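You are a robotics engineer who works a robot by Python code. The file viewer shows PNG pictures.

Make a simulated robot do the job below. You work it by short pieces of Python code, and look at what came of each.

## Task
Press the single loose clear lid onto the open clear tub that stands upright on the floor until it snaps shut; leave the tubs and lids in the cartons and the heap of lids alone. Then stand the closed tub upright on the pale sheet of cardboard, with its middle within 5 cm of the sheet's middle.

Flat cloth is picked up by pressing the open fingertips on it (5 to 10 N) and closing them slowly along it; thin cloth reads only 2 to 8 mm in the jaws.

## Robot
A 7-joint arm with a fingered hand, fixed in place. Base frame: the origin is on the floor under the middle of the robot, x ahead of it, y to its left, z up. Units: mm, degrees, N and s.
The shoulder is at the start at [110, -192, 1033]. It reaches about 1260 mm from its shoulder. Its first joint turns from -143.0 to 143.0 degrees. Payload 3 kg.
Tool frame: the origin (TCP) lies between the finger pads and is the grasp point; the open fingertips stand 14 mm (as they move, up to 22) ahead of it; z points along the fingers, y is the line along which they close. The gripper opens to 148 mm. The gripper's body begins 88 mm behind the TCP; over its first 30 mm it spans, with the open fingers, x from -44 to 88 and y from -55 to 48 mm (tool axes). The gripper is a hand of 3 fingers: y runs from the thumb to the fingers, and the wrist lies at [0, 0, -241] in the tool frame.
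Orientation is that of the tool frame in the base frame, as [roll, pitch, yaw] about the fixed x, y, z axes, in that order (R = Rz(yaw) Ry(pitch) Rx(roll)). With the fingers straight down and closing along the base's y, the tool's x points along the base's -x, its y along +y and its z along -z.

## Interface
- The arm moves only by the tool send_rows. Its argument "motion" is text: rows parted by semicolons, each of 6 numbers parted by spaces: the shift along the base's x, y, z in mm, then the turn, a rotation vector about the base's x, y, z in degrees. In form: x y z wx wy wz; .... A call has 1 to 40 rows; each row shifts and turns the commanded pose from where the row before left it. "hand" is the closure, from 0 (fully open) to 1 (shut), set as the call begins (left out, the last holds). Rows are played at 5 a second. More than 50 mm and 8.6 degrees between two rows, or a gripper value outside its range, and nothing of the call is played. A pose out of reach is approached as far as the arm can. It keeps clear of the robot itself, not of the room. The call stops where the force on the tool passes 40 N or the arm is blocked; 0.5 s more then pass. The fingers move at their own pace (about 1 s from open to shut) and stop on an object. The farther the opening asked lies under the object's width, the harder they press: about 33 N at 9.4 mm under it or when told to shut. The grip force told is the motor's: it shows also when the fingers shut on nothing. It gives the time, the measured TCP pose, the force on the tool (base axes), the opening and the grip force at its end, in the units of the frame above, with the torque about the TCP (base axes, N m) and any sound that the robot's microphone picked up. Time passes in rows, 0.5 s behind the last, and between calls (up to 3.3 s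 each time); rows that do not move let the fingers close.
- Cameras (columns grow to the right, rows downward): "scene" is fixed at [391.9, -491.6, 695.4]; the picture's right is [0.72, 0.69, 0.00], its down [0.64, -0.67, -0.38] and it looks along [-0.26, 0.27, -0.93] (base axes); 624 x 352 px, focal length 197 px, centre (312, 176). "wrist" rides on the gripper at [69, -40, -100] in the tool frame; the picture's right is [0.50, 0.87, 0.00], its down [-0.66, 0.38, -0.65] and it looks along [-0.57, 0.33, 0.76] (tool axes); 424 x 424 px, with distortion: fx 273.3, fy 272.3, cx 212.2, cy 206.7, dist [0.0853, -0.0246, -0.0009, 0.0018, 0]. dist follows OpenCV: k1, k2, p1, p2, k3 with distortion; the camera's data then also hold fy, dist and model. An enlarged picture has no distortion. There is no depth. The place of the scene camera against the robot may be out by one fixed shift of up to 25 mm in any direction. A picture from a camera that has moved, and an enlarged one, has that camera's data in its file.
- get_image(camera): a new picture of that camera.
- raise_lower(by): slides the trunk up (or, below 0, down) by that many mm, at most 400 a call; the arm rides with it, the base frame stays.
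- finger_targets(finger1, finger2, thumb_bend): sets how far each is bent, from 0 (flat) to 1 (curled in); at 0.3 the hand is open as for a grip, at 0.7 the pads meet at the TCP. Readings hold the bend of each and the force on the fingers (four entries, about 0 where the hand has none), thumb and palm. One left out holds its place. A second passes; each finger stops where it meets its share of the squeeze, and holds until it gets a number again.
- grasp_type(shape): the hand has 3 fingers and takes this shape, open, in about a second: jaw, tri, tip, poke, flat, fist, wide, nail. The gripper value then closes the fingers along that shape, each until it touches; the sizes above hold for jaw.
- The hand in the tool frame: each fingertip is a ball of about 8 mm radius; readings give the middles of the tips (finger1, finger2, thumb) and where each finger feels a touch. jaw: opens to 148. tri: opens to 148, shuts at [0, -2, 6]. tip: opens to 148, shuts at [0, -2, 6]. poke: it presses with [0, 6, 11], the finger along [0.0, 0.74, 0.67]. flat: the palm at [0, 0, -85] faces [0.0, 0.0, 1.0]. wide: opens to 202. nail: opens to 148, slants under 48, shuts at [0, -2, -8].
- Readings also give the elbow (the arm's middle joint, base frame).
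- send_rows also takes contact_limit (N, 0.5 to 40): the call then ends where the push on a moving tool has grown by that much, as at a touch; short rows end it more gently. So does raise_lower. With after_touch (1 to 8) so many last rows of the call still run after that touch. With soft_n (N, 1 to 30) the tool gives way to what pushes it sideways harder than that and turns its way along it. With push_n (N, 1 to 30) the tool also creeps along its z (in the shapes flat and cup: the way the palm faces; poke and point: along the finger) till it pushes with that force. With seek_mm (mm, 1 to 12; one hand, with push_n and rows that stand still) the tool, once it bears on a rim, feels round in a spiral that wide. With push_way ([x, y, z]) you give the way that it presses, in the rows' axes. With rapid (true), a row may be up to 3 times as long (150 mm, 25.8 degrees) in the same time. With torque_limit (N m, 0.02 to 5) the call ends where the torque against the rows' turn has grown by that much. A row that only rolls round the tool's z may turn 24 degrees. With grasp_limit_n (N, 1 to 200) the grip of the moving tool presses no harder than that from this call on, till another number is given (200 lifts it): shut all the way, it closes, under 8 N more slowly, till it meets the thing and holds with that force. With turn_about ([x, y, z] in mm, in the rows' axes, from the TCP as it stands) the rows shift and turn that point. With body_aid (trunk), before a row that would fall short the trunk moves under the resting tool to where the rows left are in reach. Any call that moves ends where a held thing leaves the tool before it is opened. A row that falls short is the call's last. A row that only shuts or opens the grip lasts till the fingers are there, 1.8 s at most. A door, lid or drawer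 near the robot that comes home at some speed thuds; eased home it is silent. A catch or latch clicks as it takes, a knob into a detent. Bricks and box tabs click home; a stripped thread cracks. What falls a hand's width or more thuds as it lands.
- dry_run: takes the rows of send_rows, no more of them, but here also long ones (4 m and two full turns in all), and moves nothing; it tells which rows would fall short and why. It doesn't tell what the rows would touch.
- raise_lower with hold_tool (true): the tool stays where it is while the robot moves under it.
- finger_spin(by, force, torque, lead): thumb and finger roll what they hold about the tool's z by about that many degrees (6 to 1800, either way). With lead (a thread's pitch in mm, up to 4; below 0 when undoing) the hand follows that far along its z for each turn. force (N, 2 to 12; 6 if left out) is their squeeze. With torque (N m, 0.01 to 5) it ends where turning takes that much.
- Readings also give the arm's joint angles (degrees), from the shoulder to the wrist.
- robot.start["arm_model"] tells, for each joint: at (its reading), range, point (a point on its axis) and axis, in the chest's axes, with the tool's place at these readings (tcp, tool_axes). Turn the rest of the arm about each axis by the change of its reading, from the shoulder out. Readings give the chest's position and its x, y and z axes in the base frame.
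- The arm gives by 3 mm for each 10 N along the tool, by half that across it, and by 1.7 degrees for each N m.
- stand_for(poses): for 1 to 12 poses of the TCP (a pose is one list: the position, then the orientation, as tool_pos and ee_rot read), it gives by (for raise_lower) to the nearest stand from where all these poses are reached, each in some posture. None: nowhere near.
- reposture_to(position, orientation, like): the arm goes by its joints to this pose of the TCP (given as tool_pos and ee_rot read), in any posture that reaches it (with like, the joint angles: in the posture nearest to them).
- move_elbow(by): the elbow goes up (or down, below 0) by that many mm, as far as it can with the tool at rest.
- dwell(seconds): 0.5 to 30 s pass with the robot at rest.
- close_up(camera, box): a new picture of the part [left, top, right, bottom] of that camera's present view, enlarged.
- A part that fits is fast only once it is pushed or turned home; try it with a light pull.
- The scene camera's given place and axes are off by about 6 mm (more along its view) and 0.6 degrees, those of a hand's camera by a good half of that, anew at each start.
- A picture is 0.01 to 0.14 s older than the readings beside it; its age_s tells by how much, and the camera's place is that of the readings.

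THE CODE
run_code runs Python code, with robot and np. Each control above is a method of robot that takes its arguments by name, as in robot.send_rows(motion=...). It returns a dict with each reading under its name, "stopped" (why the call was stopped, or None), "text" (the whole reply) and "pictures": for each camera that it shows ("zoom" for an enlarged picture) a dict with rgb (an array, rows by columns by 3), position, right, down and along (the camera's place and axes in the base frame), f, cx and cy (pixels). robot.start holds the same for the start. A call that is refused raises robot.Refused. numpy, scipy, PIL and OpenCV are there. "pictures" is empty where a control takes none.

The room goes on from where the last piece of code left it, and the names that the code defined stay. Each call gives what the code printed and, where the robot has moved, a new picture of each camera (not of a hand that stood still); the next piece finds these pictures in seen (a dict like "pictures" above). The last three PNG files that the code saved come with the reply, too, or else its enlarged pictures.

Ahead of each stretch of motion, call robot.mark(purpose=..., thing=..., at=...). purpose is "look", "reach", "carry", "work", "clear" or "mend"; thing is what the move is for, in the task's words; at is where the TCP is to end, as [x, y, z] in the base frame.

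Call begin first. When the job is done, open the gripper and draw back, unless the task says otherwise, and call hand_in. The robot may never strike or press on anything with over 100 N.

Request:
begin()

```text
The code runs in /workdir/runs/start0.
clock: 0.0
tool_pos: [480.2, 317.6, 266.0]
ee_rot: [-180.0, 0.1, -180.0]
contact_force: [0.6, -0.6, 0.4]
torque: [-0.02, -0.01, 0.0]
grip_width: 148.0
gripper_force: 0.1
shape: jaw
bend: [0.3, 0.3, 0.3]
finger forces: [0.0, 0.0, 0.0, 0.0, 0.0, 0.0]
fingertips: [[70.7, 41.3, 5.4], [-71.2, 41.3, 6.7], [0.0, -81.2, 5.5]]
joint angles: [-54.9, 9.6, 1.1, 22.1, 2.3, -39.0, -35.1]
elbow: [329.9, 104.6, 519.8]
trunk travel left (down, up): [-150.0, 740.0]
chest position: [-0.9, 1.8, 947.3]
chest axes: [[1.0, 0.0, 0.0017], [0.0, 1.0, -0.0026], [-0.0017, 0.0026, 1.0]]
at 0 s; pictures: scene, wrist
```

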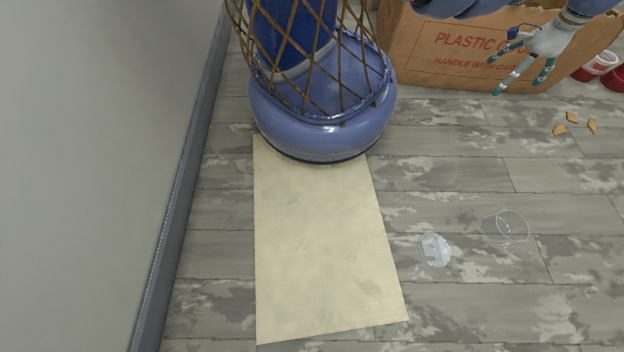

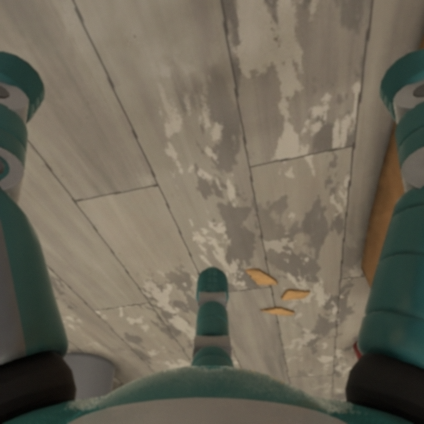

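```python
import json
from PIL import Image
print({k:v for k,v in robot.start.items() if k not in('pictures','text')})
for c,p in robot.start['pictures'].items():
    print(c,{k:v for k,v in p.items() if k!='rgb'})
z=robot.close_up(camera='scene',box=[400,190,550,280])
Z1=z['pictures']['zoom']
print({k:v for k,v in Z1.items() if k!='rgb'},Z1['rgb'].shape)
Image.fromarray(Z1['rgb']).save('z1.png')
s=robot.start['pictures']['scene']
Image.fromarray(s['rgb']).resize((1872,1056),Image.LANCZOS).save('s0.png')
```

```text
{'stopped': None, 'clock': 0.0, 'tool_pos': [480.2, 317.6, 266.0], 'ee_rot': [-180.0, 0.1, -180.0], 'contact_force': [0.6, -0.6, 0.4], 'torque': [-0.02, -0.01, 0.0], 'grip_width': 148.0, 'gripper_force': 0.1, 'shape': 'jaw', 'bend': [0.3, 0.3, 0.3], 'finger forces': [0.0, 0.0, 0.0, 0.0, 0.0, 0.0], 'fingertips': [[70.7, 41.3, 5.4], [-71.2, 41.3, 6.7], [0.0, -81.2, 5.5]], 'joint angles': [-54.9, 9.6, 1.1, 22.1, 2.3, -39.0, -35.1], 'elbow': [329.9, 104.6, 519.8], 'trunk travel left (down, up)': [-150.0, 740.0], 'chest position': [-0.9, 1.8, 947.3], 'chest axes': [[1.0, 0.0, 0.0017], [0.0, 1.0, -0.0026], [-0.0017, 0.0026, 1.0]], 'arm_model': {'at': [-54.92, 9.56, 1.14, 22.1, 2.35, -39.0, -35.11], 'range': [[-141.0, 141.0], [-24.0, 37.0], [-36.0, 36.0], [-17.0, 37.0], [-164.0, 164.0], [-39.0, 39.0], [-172.0, 172.0]], 'point': [[111.8, -194.7, 83.9], [133.9, -162.0, -154.6], [178.8, -100.1, -294.1], [333.1, 103.4, -430.3], [373.9, 161.2, -394.1], [482.1, 315.4, -441.3], [481.9, 315.6, -501.3]], 'axis': [[-0.0017, 0.0026, -1.0], [2.455, -1.7242, -0.0087], [-1.0102, -1.4335, -0.9616], [3.2269, -2.3602, 0.1283], [0.5135, 0.7269, 0.4559], [2.4541, -1.7254, -0.0132], [-0.0024, 0.0042, -1.0]], 'slides': [False, False, False, False, False, False, False], 'tcp': [481.5, 316.4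, -682.0], 'tool_axes': [[-1.0, 0.0, 0.0024], [0.0, 1.0, 0.0042], [-0.0024, 0.0042, -1.0]]}}
scene {'position': array([ 391.9, -491.6,  695.4]), 'right': array([0.7191, 0.6949, 0.    ]), 'down': array([ 0.6431, -0.6655, -0.3789]), 'along': array([-0.2633,  0.2725, -0.9254]), 'f': 196.7, 'cx': 312.0, 'cy': 176.0, 'age_s': 0.091}
wrist {'position': array([411.1, 279.3, 366.9]), 'right': array([-4.992e-01,  8.664e-01, -1.000e-04]), 'down': array([0.6559, 0.378 , 0.6534]), 'along': array([ 0.5662,  0.3261, -0.757 ]), 'f': 273.3, 'cx': 212.2, 'cy': 206.7, 'fy': 272.3, 'dist': array([ 0.0853, -0.0246, -0.0009,  0.0018,  0.    ]), 'model': 'radial', 'age_s': 0.033}
{'position': array([ 391.9, -491.6,  695.4]), 'right': array([0.7191, 0.6949, 0.    ]), 'down': array([ 0.6431, -0.6655, -0.3789]), 'along': array([-0.2633,  0.2725, -0.9254]), 'f': 769.2, 'cx': -325.5, 'cy': -54.8, 'age_s': 0.091} (352, 624, 3)
at 0 s; pictures: z1.png, s0.png
```

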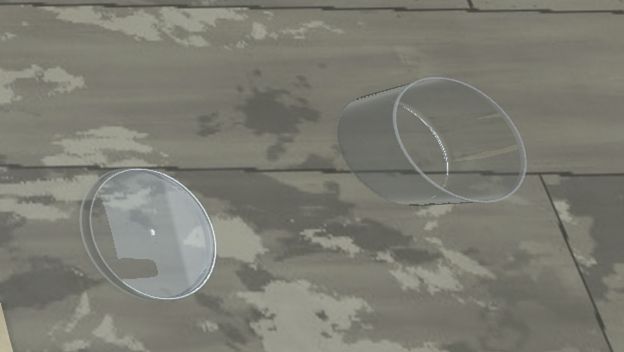

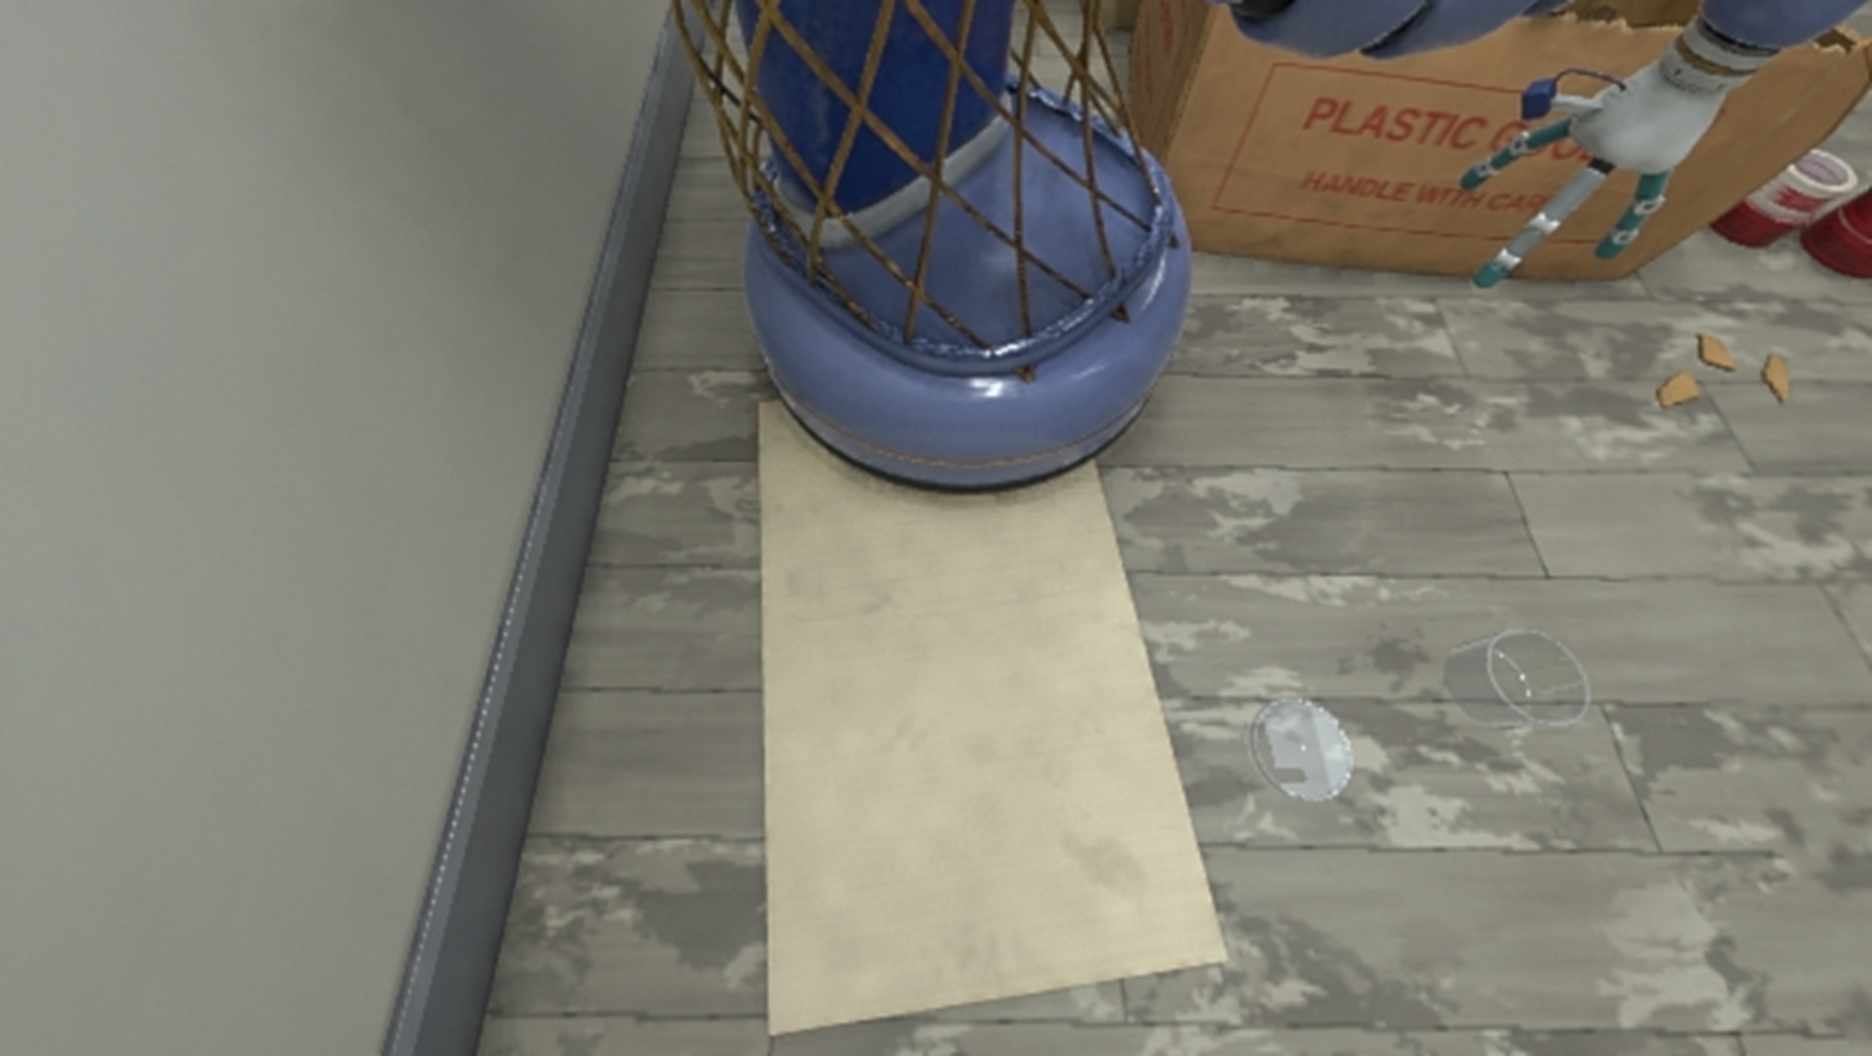

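```python
import cv2
def ray(p,u,v):
    if 'dist' in p and p.get('dist') is not None:
        K=np.array([[p['f'],0,p['cx']],[0,p.get('fy',p['f']),p['cy']],[0,0,1]])
        x,y=cv2.undistortPoints(np.array([[[u,v]]],float),K,np.array(p['dist'],float))[0,0]
    else:
        x=(u-p['cx'])/p['f'];y=(v-p['cy'])/p.get('fy',p['f'])
    d=np.array(p['along'])+x*np.array(p['right'])+y*np.array(p['down'])
    return np.array(p['position'],float),d
def onz(p,u,v,z=0):
    o,d=ray(p,u,v);return o+d*(z-o[2])/d[2]
def proj(p,P):
    P=np.atleast_2d(P)-np.array(p['position'])
    X=P@np.array(p['right']);Y=P@np.array(p['down']);Z=P@np.array(p['along'])
    x=X/Z;y=Y/Z
    if 'dist' in p and p.get('dist') is not None:
        k1,k2,p1,p2,k3=p['dist'];r2=x*x+y*y;g=1+k1*r2+k2*r2*r2+k3*r2**3
        x,y=x*g+2*p1*x*y+p2*(r2+2*x*x),y*g+p1*(r2+2*y*y)+2*p2*x*y
    return np.c_[p['cx']+p['f']*x,p['cy']+p.get('fy',p['f'])*y]
S0=robot.start['pictures']['scene']
for uv in [(253.3,134.2),(256.8,344.8),(408.6,320.2),(365,153.5)]:
    print(uv,onz(S0,*uv).round(1))
def zoom(cam,box,name=None,sc=2):
    z=robot.close_up(camera=cam,box=box)['pictures']['zoom']
    if name:
        h,w=z['rgb'].shape[:2]
        Image.fromarray(z['rgb']).resize((w*sc,h*sc),Image.BICUBIC).save(name)
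    return z
ZL=zoom('scene',[382,220,486,279],'zl.png')
ZT=zoom('scene',[454,197,558,256],'zt.png')
ZH=zoom('scene',[455,10,615,100],'zh.png')
for z in (ZL,ZT,ZH):print(z['f'],z['cx'],z['cy'])
```

```text
(253.3, 134.2) [-113.9 -321.6    0. ]
(256.8, 344.8) [ 440.2 -766.1    0. ]
(408.6, 320.2) [ 716.3 -418.8    0. ]
(365, 153.5) [279.1 -69.1   0. ]
1173.3 -415.9 -262.5
1173.3 -845.4 -125.3
767.0 -557.7 647.9
at 0 s; pictures: zl.png, zt.png, zh.png
```

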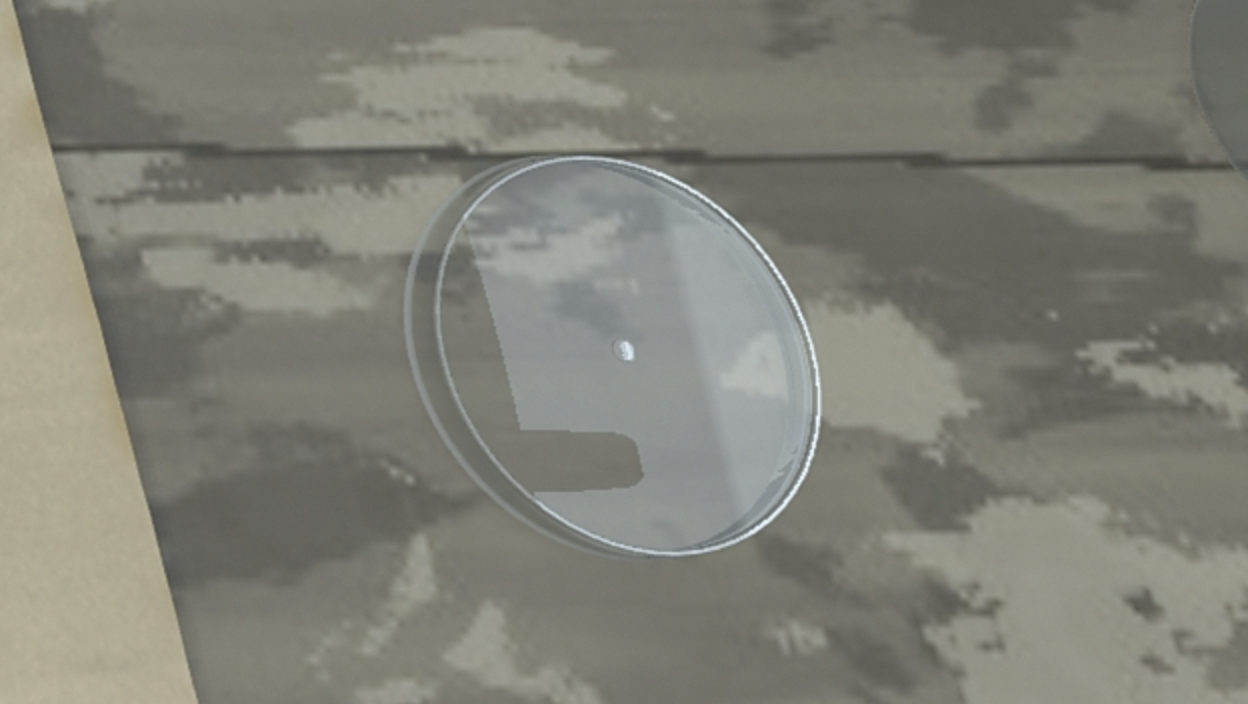

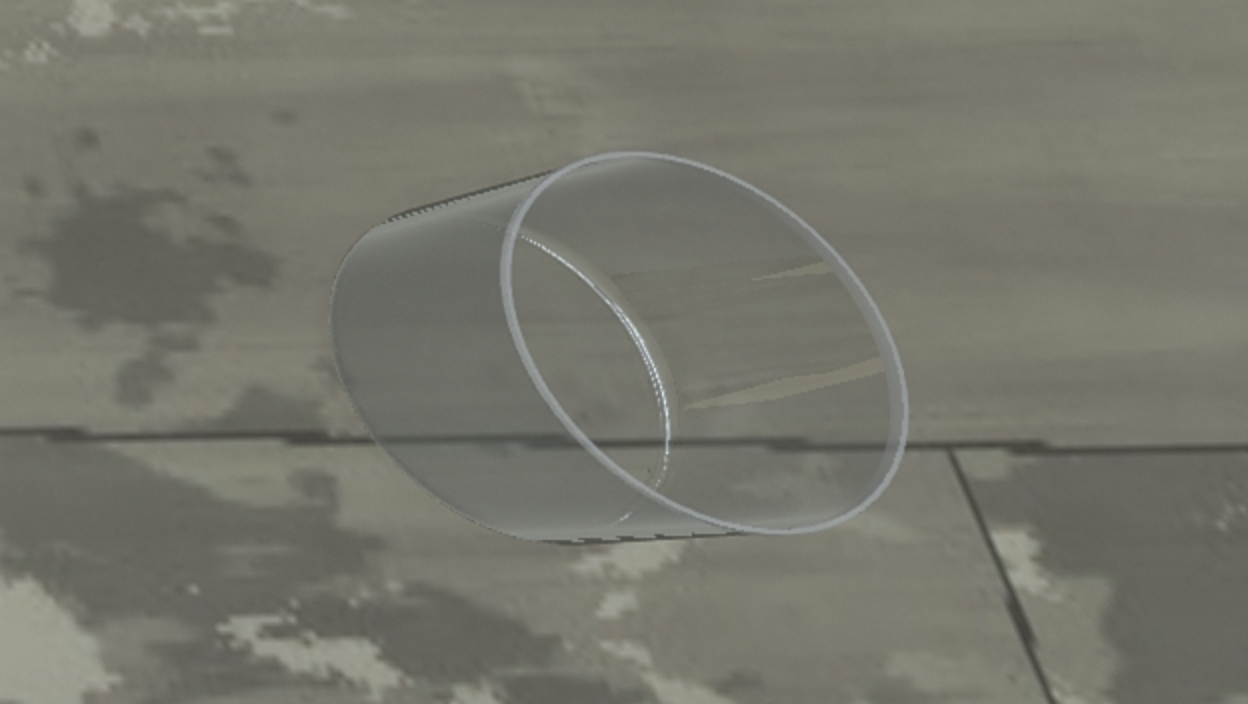

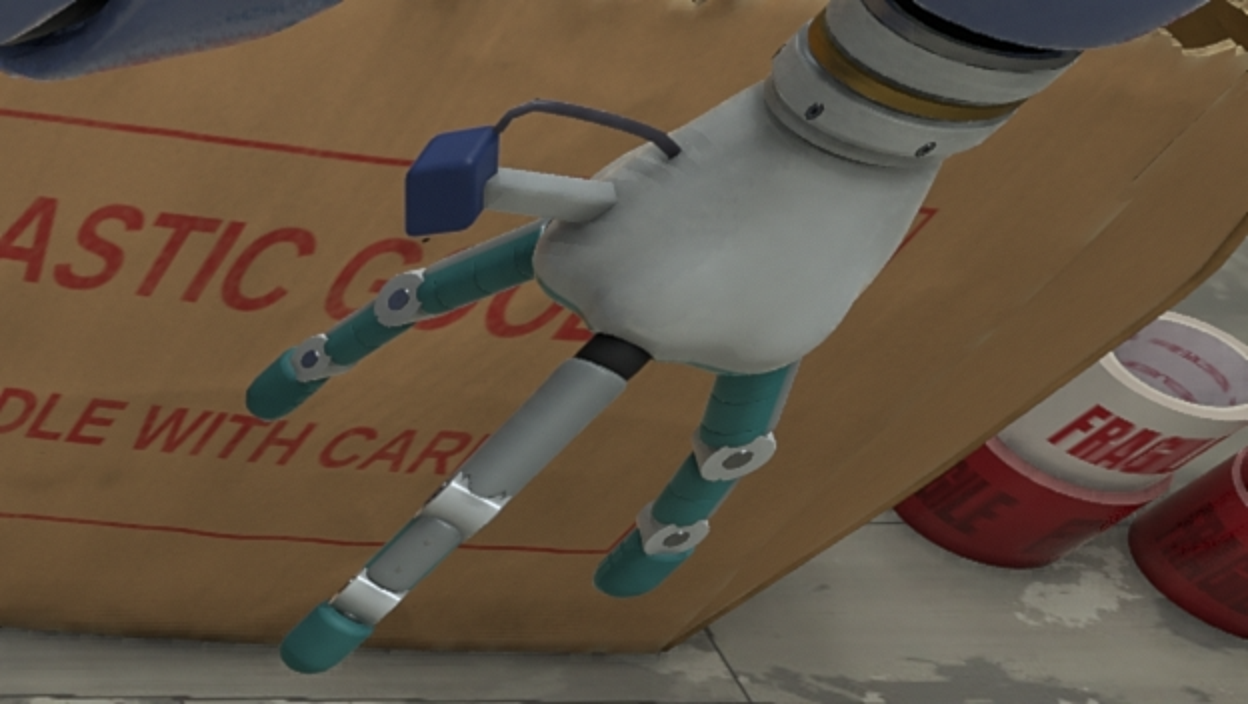

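```python
from scipy.spatial.transform import Rotation as Rot
from scipy.optimize import least_squares
def Rm(r):return Rot.from_euler('xyz',r,degrees=True).as_matrix()
def tips(r):return np.array(r['tool_pos'])+np.array(r['fingertips'])@Rm(r['ee_rot']).T
T0=tips(robot.start);print(T0)
print(proj(ZH,T0)*2)
def circ(c,r,n=180):
    a=np.linspace(0,2*np.pi,n,endpoint=False);return np.c_[c[0]+r*np.cos(a),c[1]+r*np.sin(a),np.full(n,c[2])]
def fitc(p,pts,z):
    P=np.array([onz(p,u,v,z) for u,v in pts])[:,:2]
    s=least_squares(lambda q:np.hypot(*(P-q[:2]).T)-q[2],[*P.mean(0),50]);return s.x.round(1),np.abs(s.fun).max().round(2)
h=lambda L:[((u-.5)/2,(v-.5)/2) for u,v in L]
lid_top=h([(580,157),(437,300),(466,215),(480,436),(535,497),(670,554),(760,523),(819,390),(790,290),(700,196)])
lid_bot=h([(405,305),(420,240),(470,180),(420,390),(470,475),(540,533),(610,557)])
for z in (0,10,15,20):print('lid top',z,fitc(ZL,lid_top,z))
print('lid bot',fitc(ZL,lid_bot,0))
tub_top=h([(635,152),(501,270),(520,205),(520,350),(580,442),(660,500),(790,535),(870,503),(909,410),(880,310),(800,215),(720,170)])
tub_bot=h([(331,315),(345,260),(380,225),(345,390),(400,468),(470,520),(530,540)])
for z in (50,60,70,80,90):print('tub top',z,fitc(ZT,tub_top,z))
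print('tub bot',fitc(ZT,tub_bot,0))
print(fitc(ZT,h([(525,237),(580,272),(620,315),(655,375),(668,430),(660,480),(622,520)]),2))
```

```text
[[409.50953246 358.9        260.47661351]
 [551.41158526 358.9        259.42427758]
 [480.20959931 236.4        260.50000838]]
[[355.42925764 345.84838138]
 [709.52427365 524.59076059]
 [396.83791195 597.5444215 ]]
lid top 0 (array([ 667.7, -193.7,   51.4]), np.float64(0.64))
lid top 10 (array([ 663.7, -198. ,   50.6]), np.float64(0.63))
lid top 15 (array([ 661.7, -200.1,   50.2]), np.float64(0.63))
lid top 20 (array([ 659.8, -202.3,   49.9]), np.float64(0.63))
lid bot (array([ 662.4, -199.9,   52.8]), np.float64(0.25))
tub top 50 (array([791.1,  23.9,  50.9]), np.float64(0.59))
tub top 60 (array([784.9,  15.9,  50.1]), np.float64(0.58))
tub top 70 (array([778.7,   7.9,  49.3]), np.float64(0.57))
tub top 80 (array([ 7.726e+02, -1.000e-01,  4.850e+01]), np.float64(0.56))
tub top 90 (array([766.4,  -8.1,  47.7]), np.float64(0.56))
tub bot (array([784.3,  13.8,  47.1]), np.float64(0.22))
(array([783.3,  10.7,  45. ]), np.float64(0.51))
at 0 s; pictures: none, as the robot has not moved
```

```python
W0=robot.start['pictures']['wrist']
def rect(p,x0,x1,y0,y1,res=1.0,z=0):
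    xs=np.arange(x0,x1,res);ys=np.arange(y1,y0,-res)
    X,Y=np.meshgrid(xs,ys);P=np.c_[X.ravel(),Y.ravel(),np.full(X.size,z)]
    uv=proj(p,P).astype(np.float32).reshape(*X.shape,2)
    return cv2.remap(p['rgb'],uv[...,0],uv[...,1],cv2.INTER_CUBIC)
ZF=zoom('scene',[424,70,624,183],'zf.png')
ZW=zoom('wrist',[0,0,424,424],None)
print({k:v for k,v in ZW.items() if k!='rgb'},ZW['rgb'].shape)
a=rect(ZF,350,1150,0,800);b=rect(W0,350,1150,0,800)
Image.fromarray(np.hstack([a,b])).save('r.png')
Image.fromarray(W0['rgb']).resize((1272,1272),Image.BICUBIC).save('w0.png')
```

```text
{'position': array([411.1, 279.3, 366.9]), 'right': array([-4.992e-01,  8.664e-01, -1.000e-04]), 'down': array([0.6559, 0.378 , 0.6534]), 'along': array([ 0.5662,  0.3261, -0.757 ]), 'f': 283.2, 'cx': 212.9, 'cy': 206.5, 'age_s': 0.033} (424, 424, 3)
at 0 s; pictures: zf.png, r.png, w0.png
```

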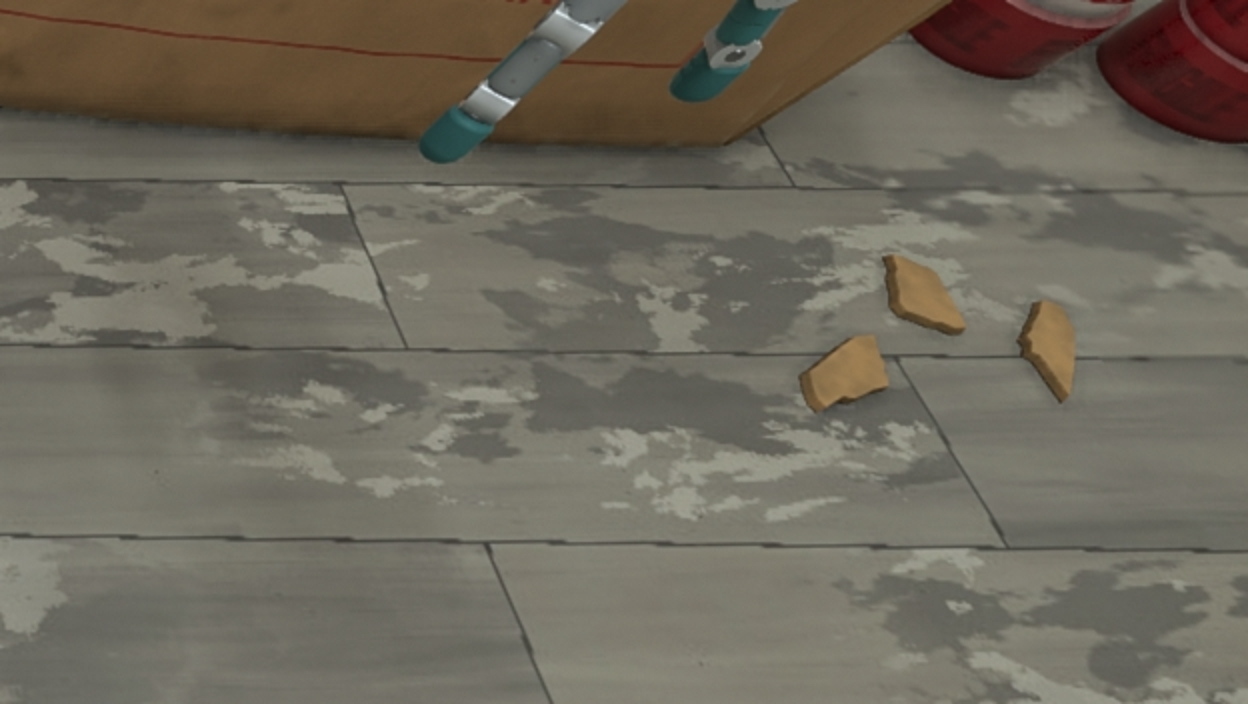

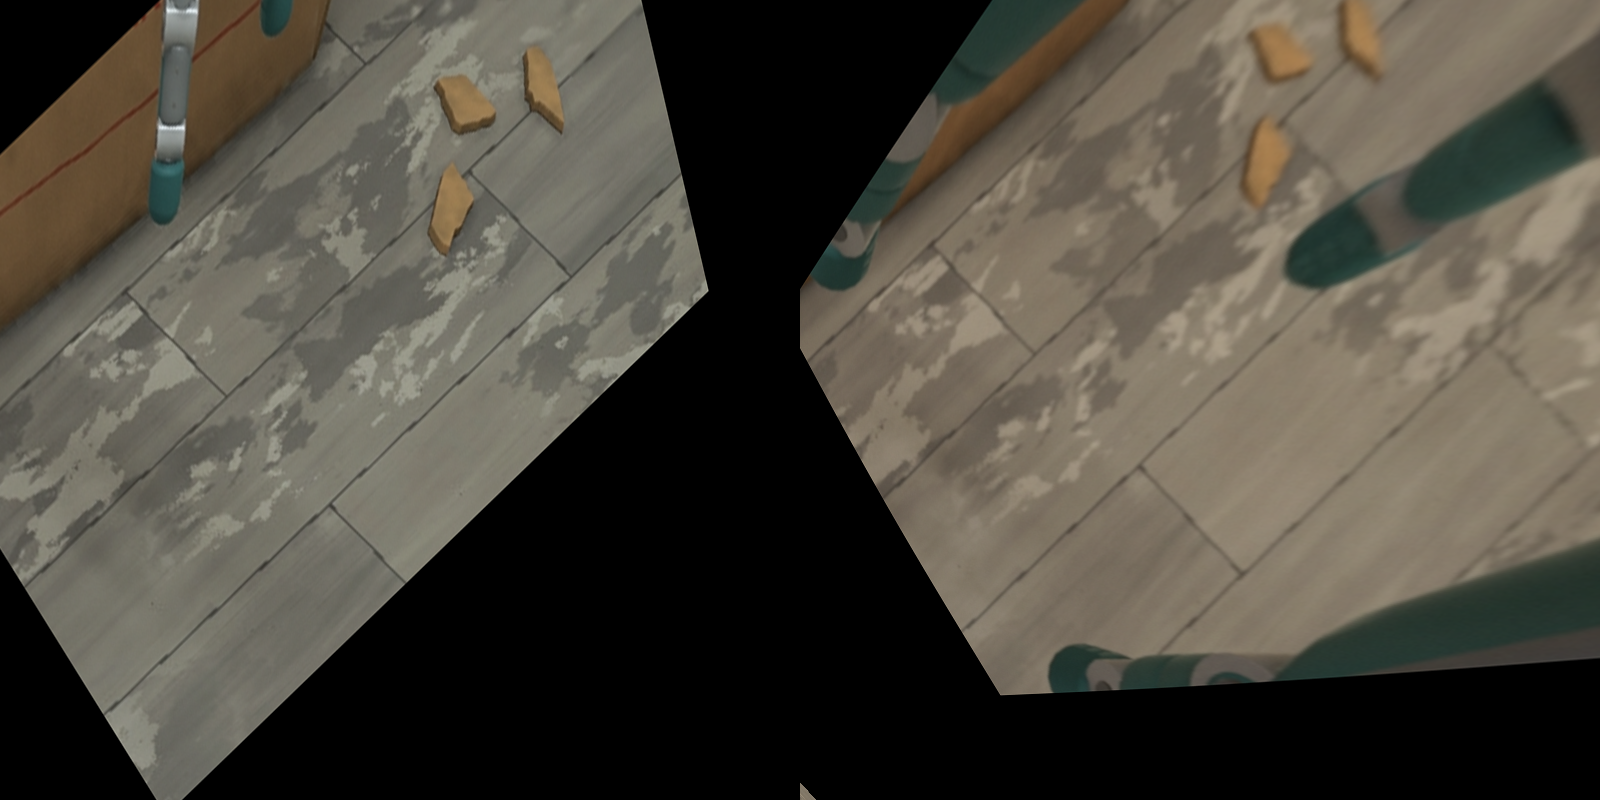

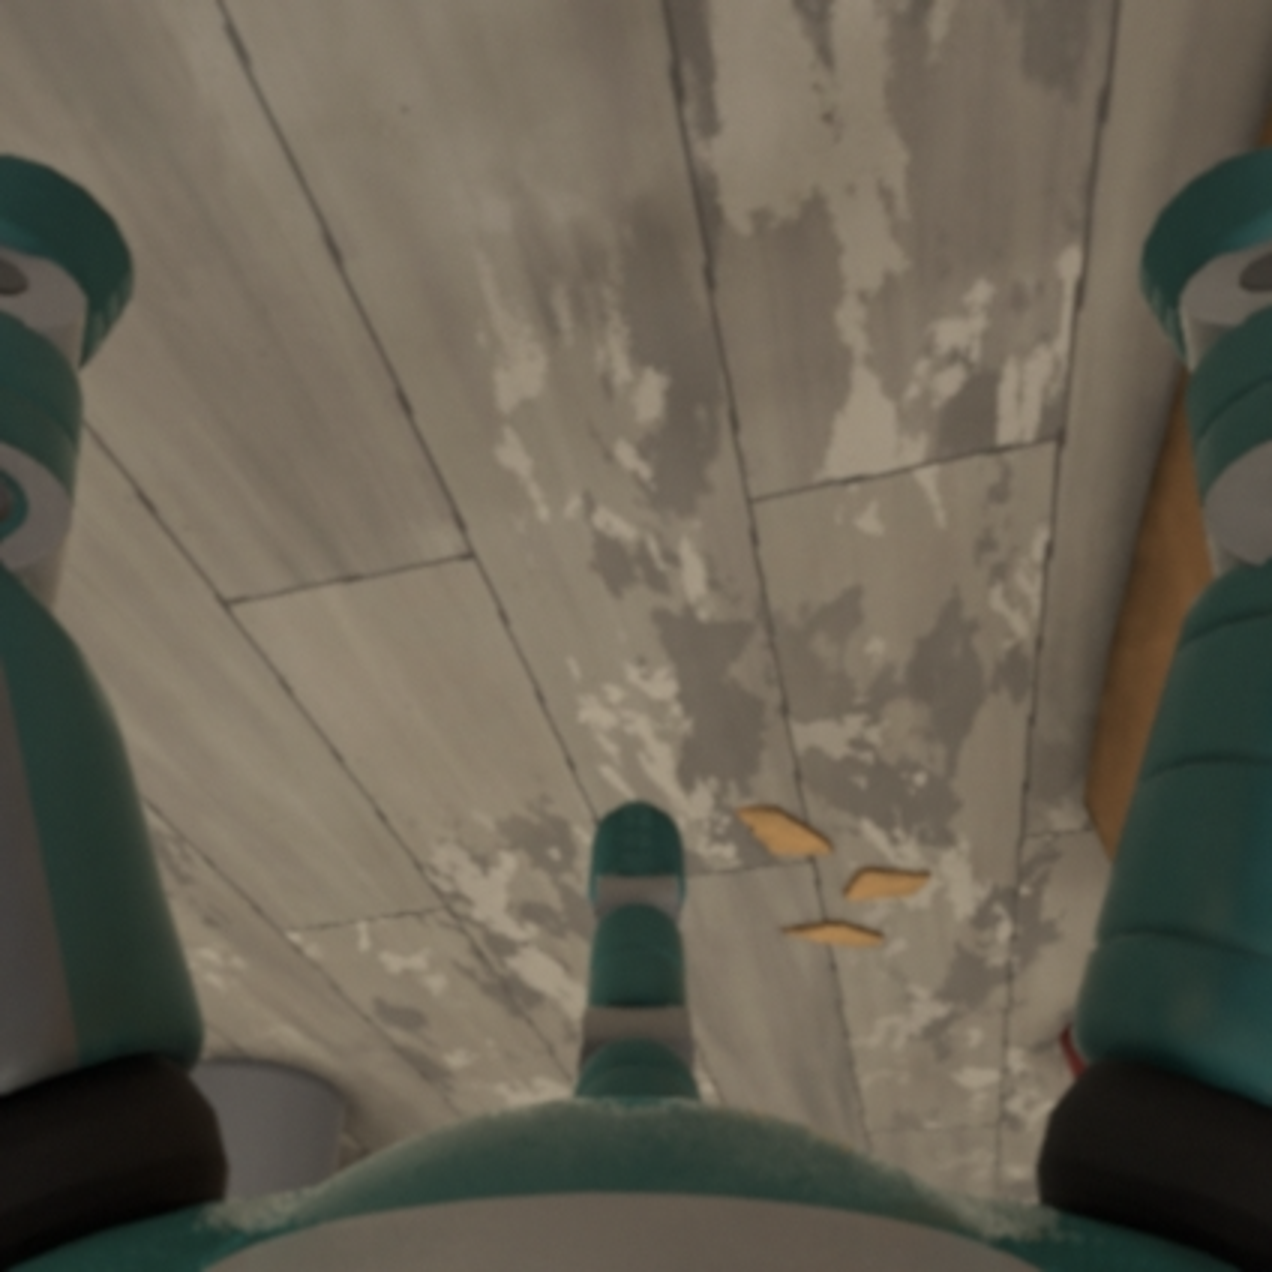

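```python
def corr(p,q,wrist=False):
    p=dict(p);A=np.array([p['right'],p['down'],p['along']],float).T
    u,_,vt=np.linalg.svd(A);A=u@vt
    if wrist:
        p['position']=np.array(p['position'])+A@q[:3]
    else:
        p['position']=np.array(p['position'])+q[:3]
    A=A@Rot.from_rotvec(q[3:6],degrees=True).as_matrix()
    p['right'],p['down'],p['along']=A.T
    return p
def match(pa,pb,box,off=(0,0),step=40,hs=30,sr=25,thr=0.75,res=1.0):
    x0,x1,y0,y1=box
    def prep(p,dx=0,dy=0):
        im=rect(p,x0+dx,x1+dx,y0+dy,y1+dy,res);f=im.astype(np.float32)
        bad=(im.sum(2)<60)|((f[...,1]-f[...,0])>10)|((f[...,0]-f[...,2])>55)
        g=f.mean(2);return cv2.GaussianBlur(g,(0,0),1.5)-cv2.GaussianBlur(g,(0,0),10),cv2.dilate(bad.astype(np.uint8),np.ones((15,15)))
    A,ba=prep(pa);B,bb=prep(pb,*off);out=[]
    for i in range(hs+sr,min(A.shape[0],B.shape[0])-hs-sr,step):
        for j in range(hs+sr,min(A.shape[1],B.shape[1])-hs-sr,step):
            t=A[i-hs:i+hs+1,j-hs:j+hs+1]
            if ba[i-hs:i+hs+1,j-hs:j+hs+1].any() or bb[i-hs:i+hs+1,j-hs:j+hs+1].any() or t.std()<2.5:continue
            gx,gy=np.gradient(t);ev=np.linalg.eigvalsh([[(gx*gx).sum(),(gx*gy).sum()],[(gx*gy).sum(),(gy*gy).sum()]])
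            if ev[0]/ev[1]<0.2:continue
            m=cv2.matchTemplate(B[i-hs-sr:i+hs+sr+1,j-hs-sr:j+hs+sr+1],t,cv2.TM_CCOEFF_NORMED)
            _,mx,_,(c,r)=cv2.minMaxLoc(m)
            if mx<thr or c in(0,2*sr) or r in(0,2*sr):continue
            dc=c-sr+0.5*(m[r,c-1]-m[r,c+1])/(m[r,c-1]-2*mx+m[r,c+1]);dr=r-sr+0.5*(m[r-1,c]-m[r+1,c])/(m[r-1,c]-2*mx+m[r+1,c])
            Pa=np.array([x0+j*res,y1-i*res,0]);Pb=np.array([x0+(j+dc)*res+off[0],y1-(i+dr)*res+off[1],0])
            out.append((proj(pa,Pa)[0],proj(pb,Pb)[0]))
    return out
M=[(ZF,W0,match(ZF,W0,(350,1000,100,750),off=(10,42)))]
print(len(M[0][2]))
TIPS=[(ZH,T0,np.array(h([(272,393),(620,573),(307,647)])))]
def onzs(p,uv,z=0):return np.array([onz(p,u,v,z) for u,v in uv])
def resid(q):
    r=[q[:3]/15,q[3:6]/0.5,q[6:9]/2.5,q[9:12]/0.3]
    for pa,pb,m in M:
        a=onzs(corr(pa,q[:6]),[x[0] for x in m]);b=onzs(corr(pb,q[6:],True),[x[1] for x in m])
        r.append((a-b)[:,:2].ravel()/2.0)
    for p,T,uv in TIPS:
        r.append((proj(corr(p,q[:6]),T)-uv).ravel()/(1.5*p['f']/630))
    return np.concatenate(r)
s=least_squares(resid,np.zeros(12),loss='soft_l1');Q=s.x;print(Q.round(2),np.abs(s.fun[12:]).mean(),s.fun[-6:])
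cs=lambda p:corr(p,Q[:6]);cw=lambda p:corr(p,Q[6:],True)
def report():
    for z in (10,12,14,16):print('lid top',z,fitc(cs(ZL),lid_top,z))
    print('lid bot',fitc(cs(ZL),lid_bot,0))
    for z in (55,60,65,70):print('tub top',z,fitc(cs(ZT),tub_top,z))
    print('tub bot',fitc(cs(ZT),tub_bot,0))
    C=onzs(cs(S0),[(253.0,133.8),(256.3,344.5),(408.3,319.9),(365,153.5)],2);print(C.round(1),(C[0]+C[2])/2)
report()
```

```text
55
[ 1.377e+01  1.737e+01  1.006e+01  5.100e-01  8.000e-02 -9.000e-02
 -1.900e-01  4.500e+00  2.170e+00  1.000e-02 -2.100e-01 -6.000e-02] 0.14447103980705872 [ 0.63713752  0.87749985 -0.55547879  0.01102823  0.87276563 -0.73239259]
lid top 10 (array([ 678.2, -170.2,   51.5]), np.float64(0.56))
lid top 12 (array([ 677.4, -171.1,   51.3]), np.float64(0.56))
lid top 14 (array([ 676.6, -172. ,   51.2]), np.float64(0.56))
lid top 16 (array([ 675.8, -172.8,   51. ]), np.float64(0.55))
lid bot (array([ 676.8, -172.4,   53.5]), np.float64(0.27))
tub top 55 (array([805.6,  52.4,  51.5]), np.float64(0.6))
tub top 60 (array([802.5,  48.4,  51.1]), np.float64(0.59))
tub top 65 (array([799.5,  44.3,  50.7]), np.float64(0.59))
tub top 70 (array([796.4,  40.3,  50.3]), np.float64(0.59))
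tub bot (array([801. ,  45.6,  47.9]), np.float64(0.26))
[[-114.9 -296.     2. ]
 [ 449.6 -746.     2. ]
 [ 728.8 -395.     2. ]
 [ 287.1  -39.2    2. ]] [ 306.95305408 -345.46844721    2.        ]
at 0 s; pictures: none, as the robot has not moved
```

```python
LID=np.array([676.7,-172.0]);TUB=np.array([801.0,46.0]);SH=np.array([307,-345.5])
def fmt(rows):return '; '.join(' '.join('%.2f'%v for v in r) for r in rows)
for yaw in (180,150,120):
    ps=[[*LID,22,180,0,yaw],[*LID,120,180,0,yaw],[*TUB,120,180,0,yaw],[*TUB,70,180,0,yaw],[*SH,75,180,0,yaw],[*SH,180,180,0,yaw]]
    print(yaw,robot.stand_for(poses=ps)['text'])
    print(yaw,robot.stand_for(poses=ps[:4])['text'])
p0=np.array(robot.start['tool_pos'])
way=[p0,[*LID,130],[*LID,22],[*LID,110],[*TUB,110],[*TUB,70],[*TUB,130],[*SH,130],[*SH,75],[*SH,200]]
rows=[[*(np.array(b)-np.array(a)),0,0,0] for a,b in zip(way[:-1],way[1:])]
d=robot.dry_run(motion=fmt(rows));print(d)
```

```text
180 by: None
180 by: None
150 by: None
150 by: None
120 by: None
120 by: None
{'stopped': None, 'text': "would fall short: row 4, 5, 6, 7, 9 (row 4: the arm can't take that pose from this posture; short by 58.0 mm and 0.0 degrees; another posture of the arm reaches the last pose; with body_aid the robot looks for a place from which the rows are in reach)\nfingertips at the last pose, as now bent (base frame): [[237.0, -305.0, 194.0], [379.0, -305.0, 194.0], [308.0, -428.0, 194.0]]", 'would fall short': "row 4, 5, 6, 7, 9 (row 4: the arm can't take that pose from this posture; short by 58.0 mm and 0.0 degrees; another posture of the arm reaches the last pose; with body_aid the robot looks for a place from which the rows are in reach)", 'fingertips at the last pose, as now bent (base frame)': [[237.0, -305.0, 194.0], [379.0, -305.0, 194.0],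 [308.0, -428.0, 194.0]], 'pictures': {}}
at 0 s; pictures: scene, wrist
```

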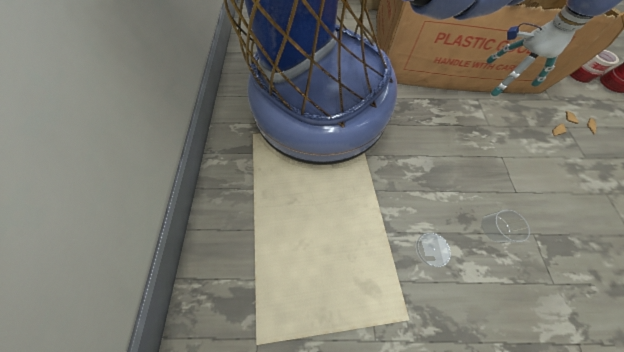

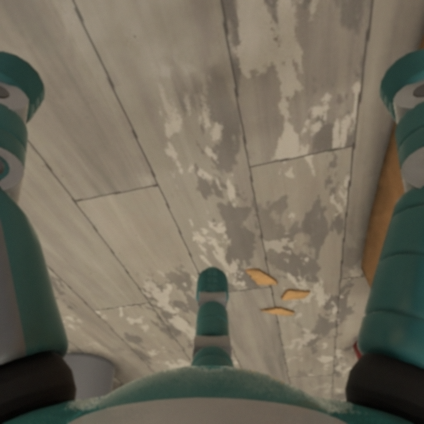

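```python
for nm,P in [('lid22',[*LID,22]),('lid120',[*LID,120]),('tub120',[*TUB,120]),('tub90',[*TUB,90]),('tub70',[*TUB,70]),('sh75',[*SH,75]),('sh180',[*SH,180])]:
    print(nm,robot.stand_for(poses=[[*P,180,0,180]])['text'],'|',robot.dry_run(motion=fmt([[*(np.array(P)-p0),0,0,0]]))['would fall short'] if 1 else '')
```

```text
Traceback (most recent call last):
  File "code7", line 3, in <module>
    print(nm,robot.stand_for(poses=[[*P,180,0,180]])['text'],'|',robot.dry_run(motion=fmt([[*(np.array(P)-p0),0,0,0]]))['would fall short'] if 1 else '')
                                                                 ~~~~~~~~~~~~~~~~~~~~~~~~~~~~~~~~~~~~~~~~~~~~~~~~~~~~~~^^^^^^^^^^^^^^^^^^^^
KeyError: 'would fall short'
at 0 s; pictures: scene, wrist
```

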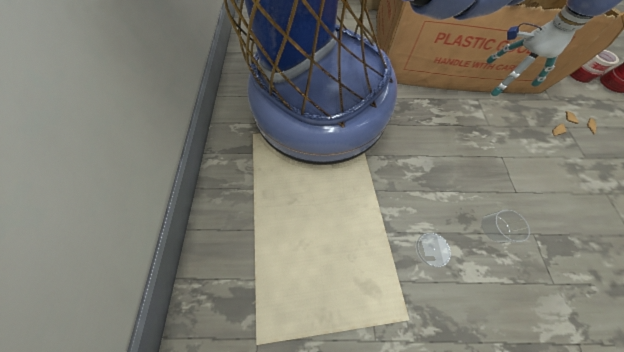

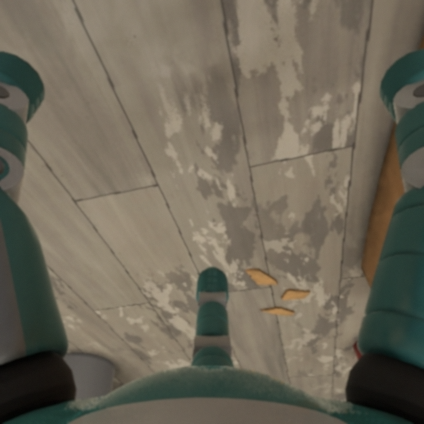

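```python
for nm,P in [('lid22',[*LID,22]),('lid120',[*LID,120]),('tub120',[*TUB,120]),('tub90',[*TUB,90]),('tub70',[*TUB,70]),('sh75',[*SH,75]),('sh180',[*SH,180])]:
    print(nm,robot.stand_for(poses=[[*P,180,0,180]])['text'],'|',robot.dry_run(motion=fmt([[*(np.array(P)-p0),0,0,0]]))['text'].split('\n')[0])
```

```text
lid22 by: -100.0 | every row is in reach
lid120 by: -100.0 | every row is in reach
tub120 by: -100.0 | would fall short: row 1 (row 1: the arm can't take that pose from this posture; short by 50.0 mm and 0.0 degrees; the last pose is in reach with the trunk moved by -100.0 mm; with body_aid the robot looks for a place from which the rows are in reach)
tub90 by: -100.0 | would fall short: row 1 (row 1: the arm can't take that pose from this posture; short by 80.0 mm and 0.0 degrees; the last pose is in reach with the trunk moved by -100.0 mm; with body_aid the robot looks for a place from which the rows are in reach)
tub70 by: None | would fall short: row 1 (row 1: the arm can't take that pose from this posture; short by 99.0 mm and 0.0 degrees; the last pose is in reach with the trunk moved by -150.0 mm; with body_aid the robot looks for a place from which the rows are in reach)
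sh75 by: 0.0 | every row is in reach
sh180 by: 0.0 | would fall short: row 1 (row 1: the arm would meet the robot's body; short by 83.0 mm and 0.0 degrees; another posture of the arm reaches the last pose; with body_aid the robot looks for a place from which the rows are in reach)
at 0 s; pictures: scene, wrist
```

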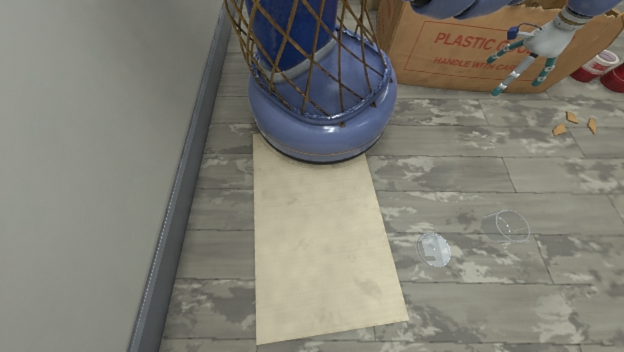

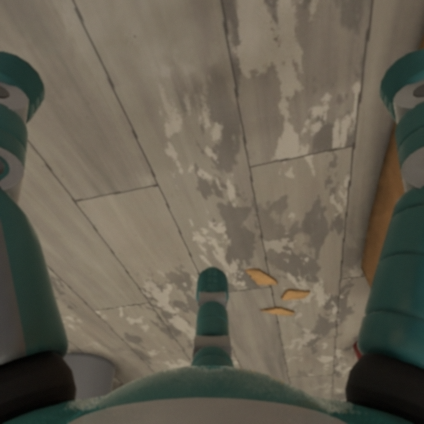

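```python
def show(r,keys=('stopped','clock','tool_pos','ee_rot','contact_force','torque','grip_width','gripper_force','finger forces','fingertips','joint angles','trunk travel left (down, up)')):
    print(r['text'])
def line(d,vmax=45,w=(0,0,0)):
    d=np.array(d,float);L=np.linalg.norm(d);n=max(2,int(np.ceil(L/vmax)))
    while True:
        k=np.minimum(1,np.minimum(np.arange(n)+0.7,n-np.arange(n)-0.3)/2.2);k/=k.sum()
        if k.max()*L<=vmax:break
        n+=1
    return [[*(d*x),*(np.array(w)*x)] for x in k]
rows=line([LID[0]-p0[0],LID[1]-p0[1],-6])
print(len(rows),robot.dry_run(motion=fmt(rows))['text'])
robot.mark(purpose='reach',thing='the loose clear lid',at=[*LID,110])
r=robot.send_rows(motion=fmt(rows),hand=0.12);show(r)
R1=r
P1=r['pictures']
print(P1.keys())
ZH1=zoom('scene',[430,90,624,200],'zh1.png')
```

```text
14 every row is in reach
fingertips at the last pose, as now bent (base frame): [[606.0, -131.0, 254.0], [748.0, -131.0, 254.0], [677.0, -254.0, 254.0]]
clock: 4.3
tool_pos: [677.1, -170.6, 258.3]
ee_rot: [-180.0, 0.1, -180.0]
contact_force: [-0.4, 0.9, 0.3]
torque: [0.0, 0.01, 0.03]
grip_width: 130.3
gripper_force: 0.1
shape: jaw
bend: [0.35, 0.35, 0.35]
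finger forces: [0.0, 0.0, 0.0, 0.0, 0.0, 0.0]
fingertips: [[63.0, 37.4, 5.8], [-63.2, 37.3, 6.6], [0.4, -72.6, 6.1]]
joint angles: [-30.8, 4.7, 30.1, 21.3, 59.2, -33.9, -63.3]
elbow: [444.1, -288.4, 560.8]
joints allow a turn about the tool's z of: [240.0, -100.0]
trunk travel left (down, up): [-150.0, 740.0]
chest position: [-1.6, 1.5, 947.6]
chest axes: [[1.0, 0.0, 0.0014], [0.0, 1.0, -0.0014], [-0.0014, 0.0014, 1.0]]
dict_keys([])
at 4 s; pictures: scene, wrist, zh1.png
```

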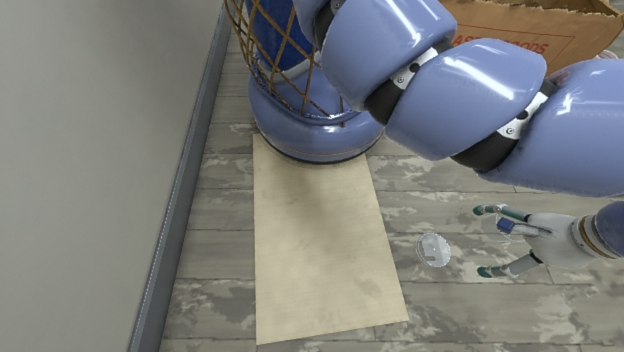

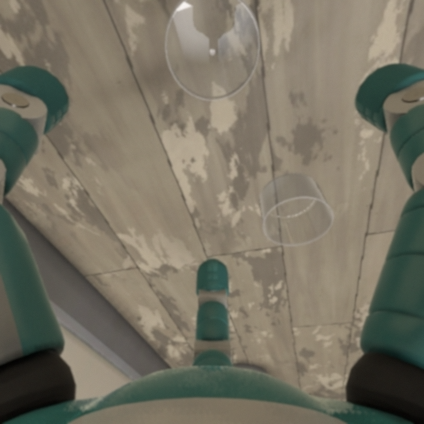

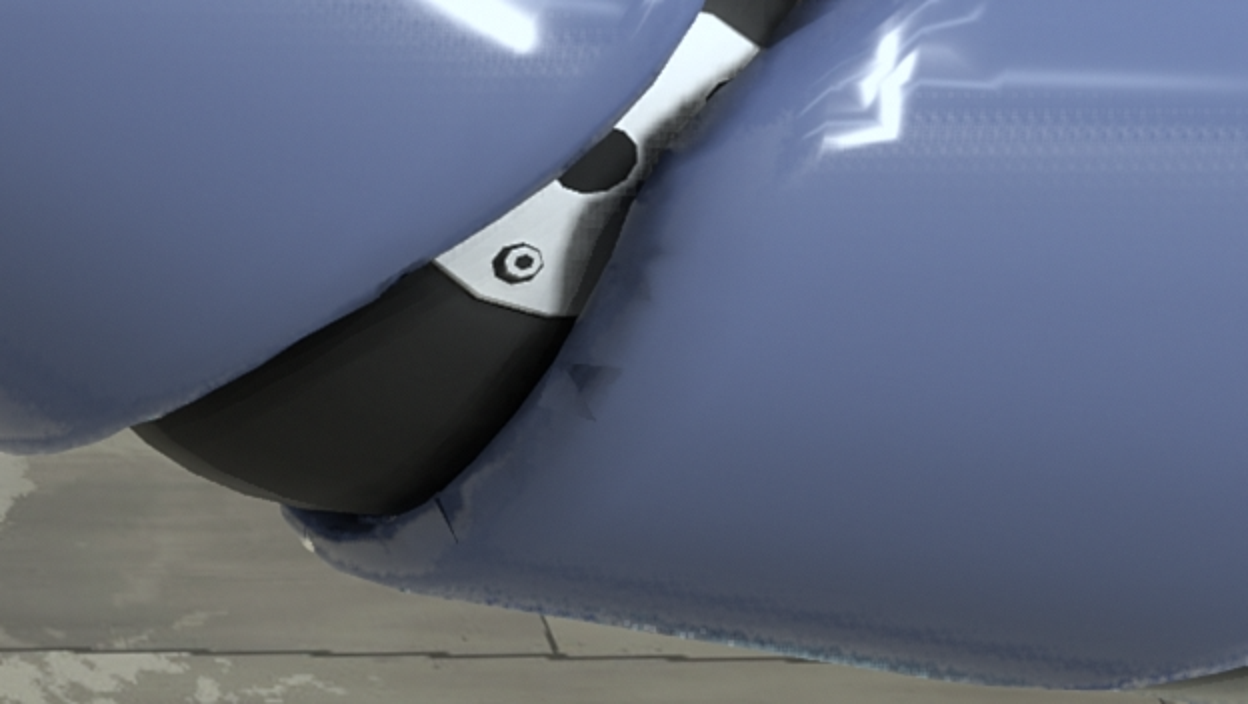

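```python
W1=seen['wrist'];S1=seen['scene']
WL1=zoom('wrist',[152,0,272,120],'wl1.png')
WT1=zoom('wrist',[245,160,350,265],'wt1.png')
ZH1=zoom('scene',[450,190,610,290],'zh1.png')
T1=tips(R1);print(proj(cs(ZH1),T1)*2+.5)
print(proj(cw(WL1),[[*LID,14]])*2+.5)
```

```text
[[259.17384966 154.7197317 ]
 [647.11412536 440.18022406]
 [287.70615817 565.93491117]]
[[434.82906892 372.50006261]]
at 4 s; pictures: wl1.png, wt1.png, zh1.png
```

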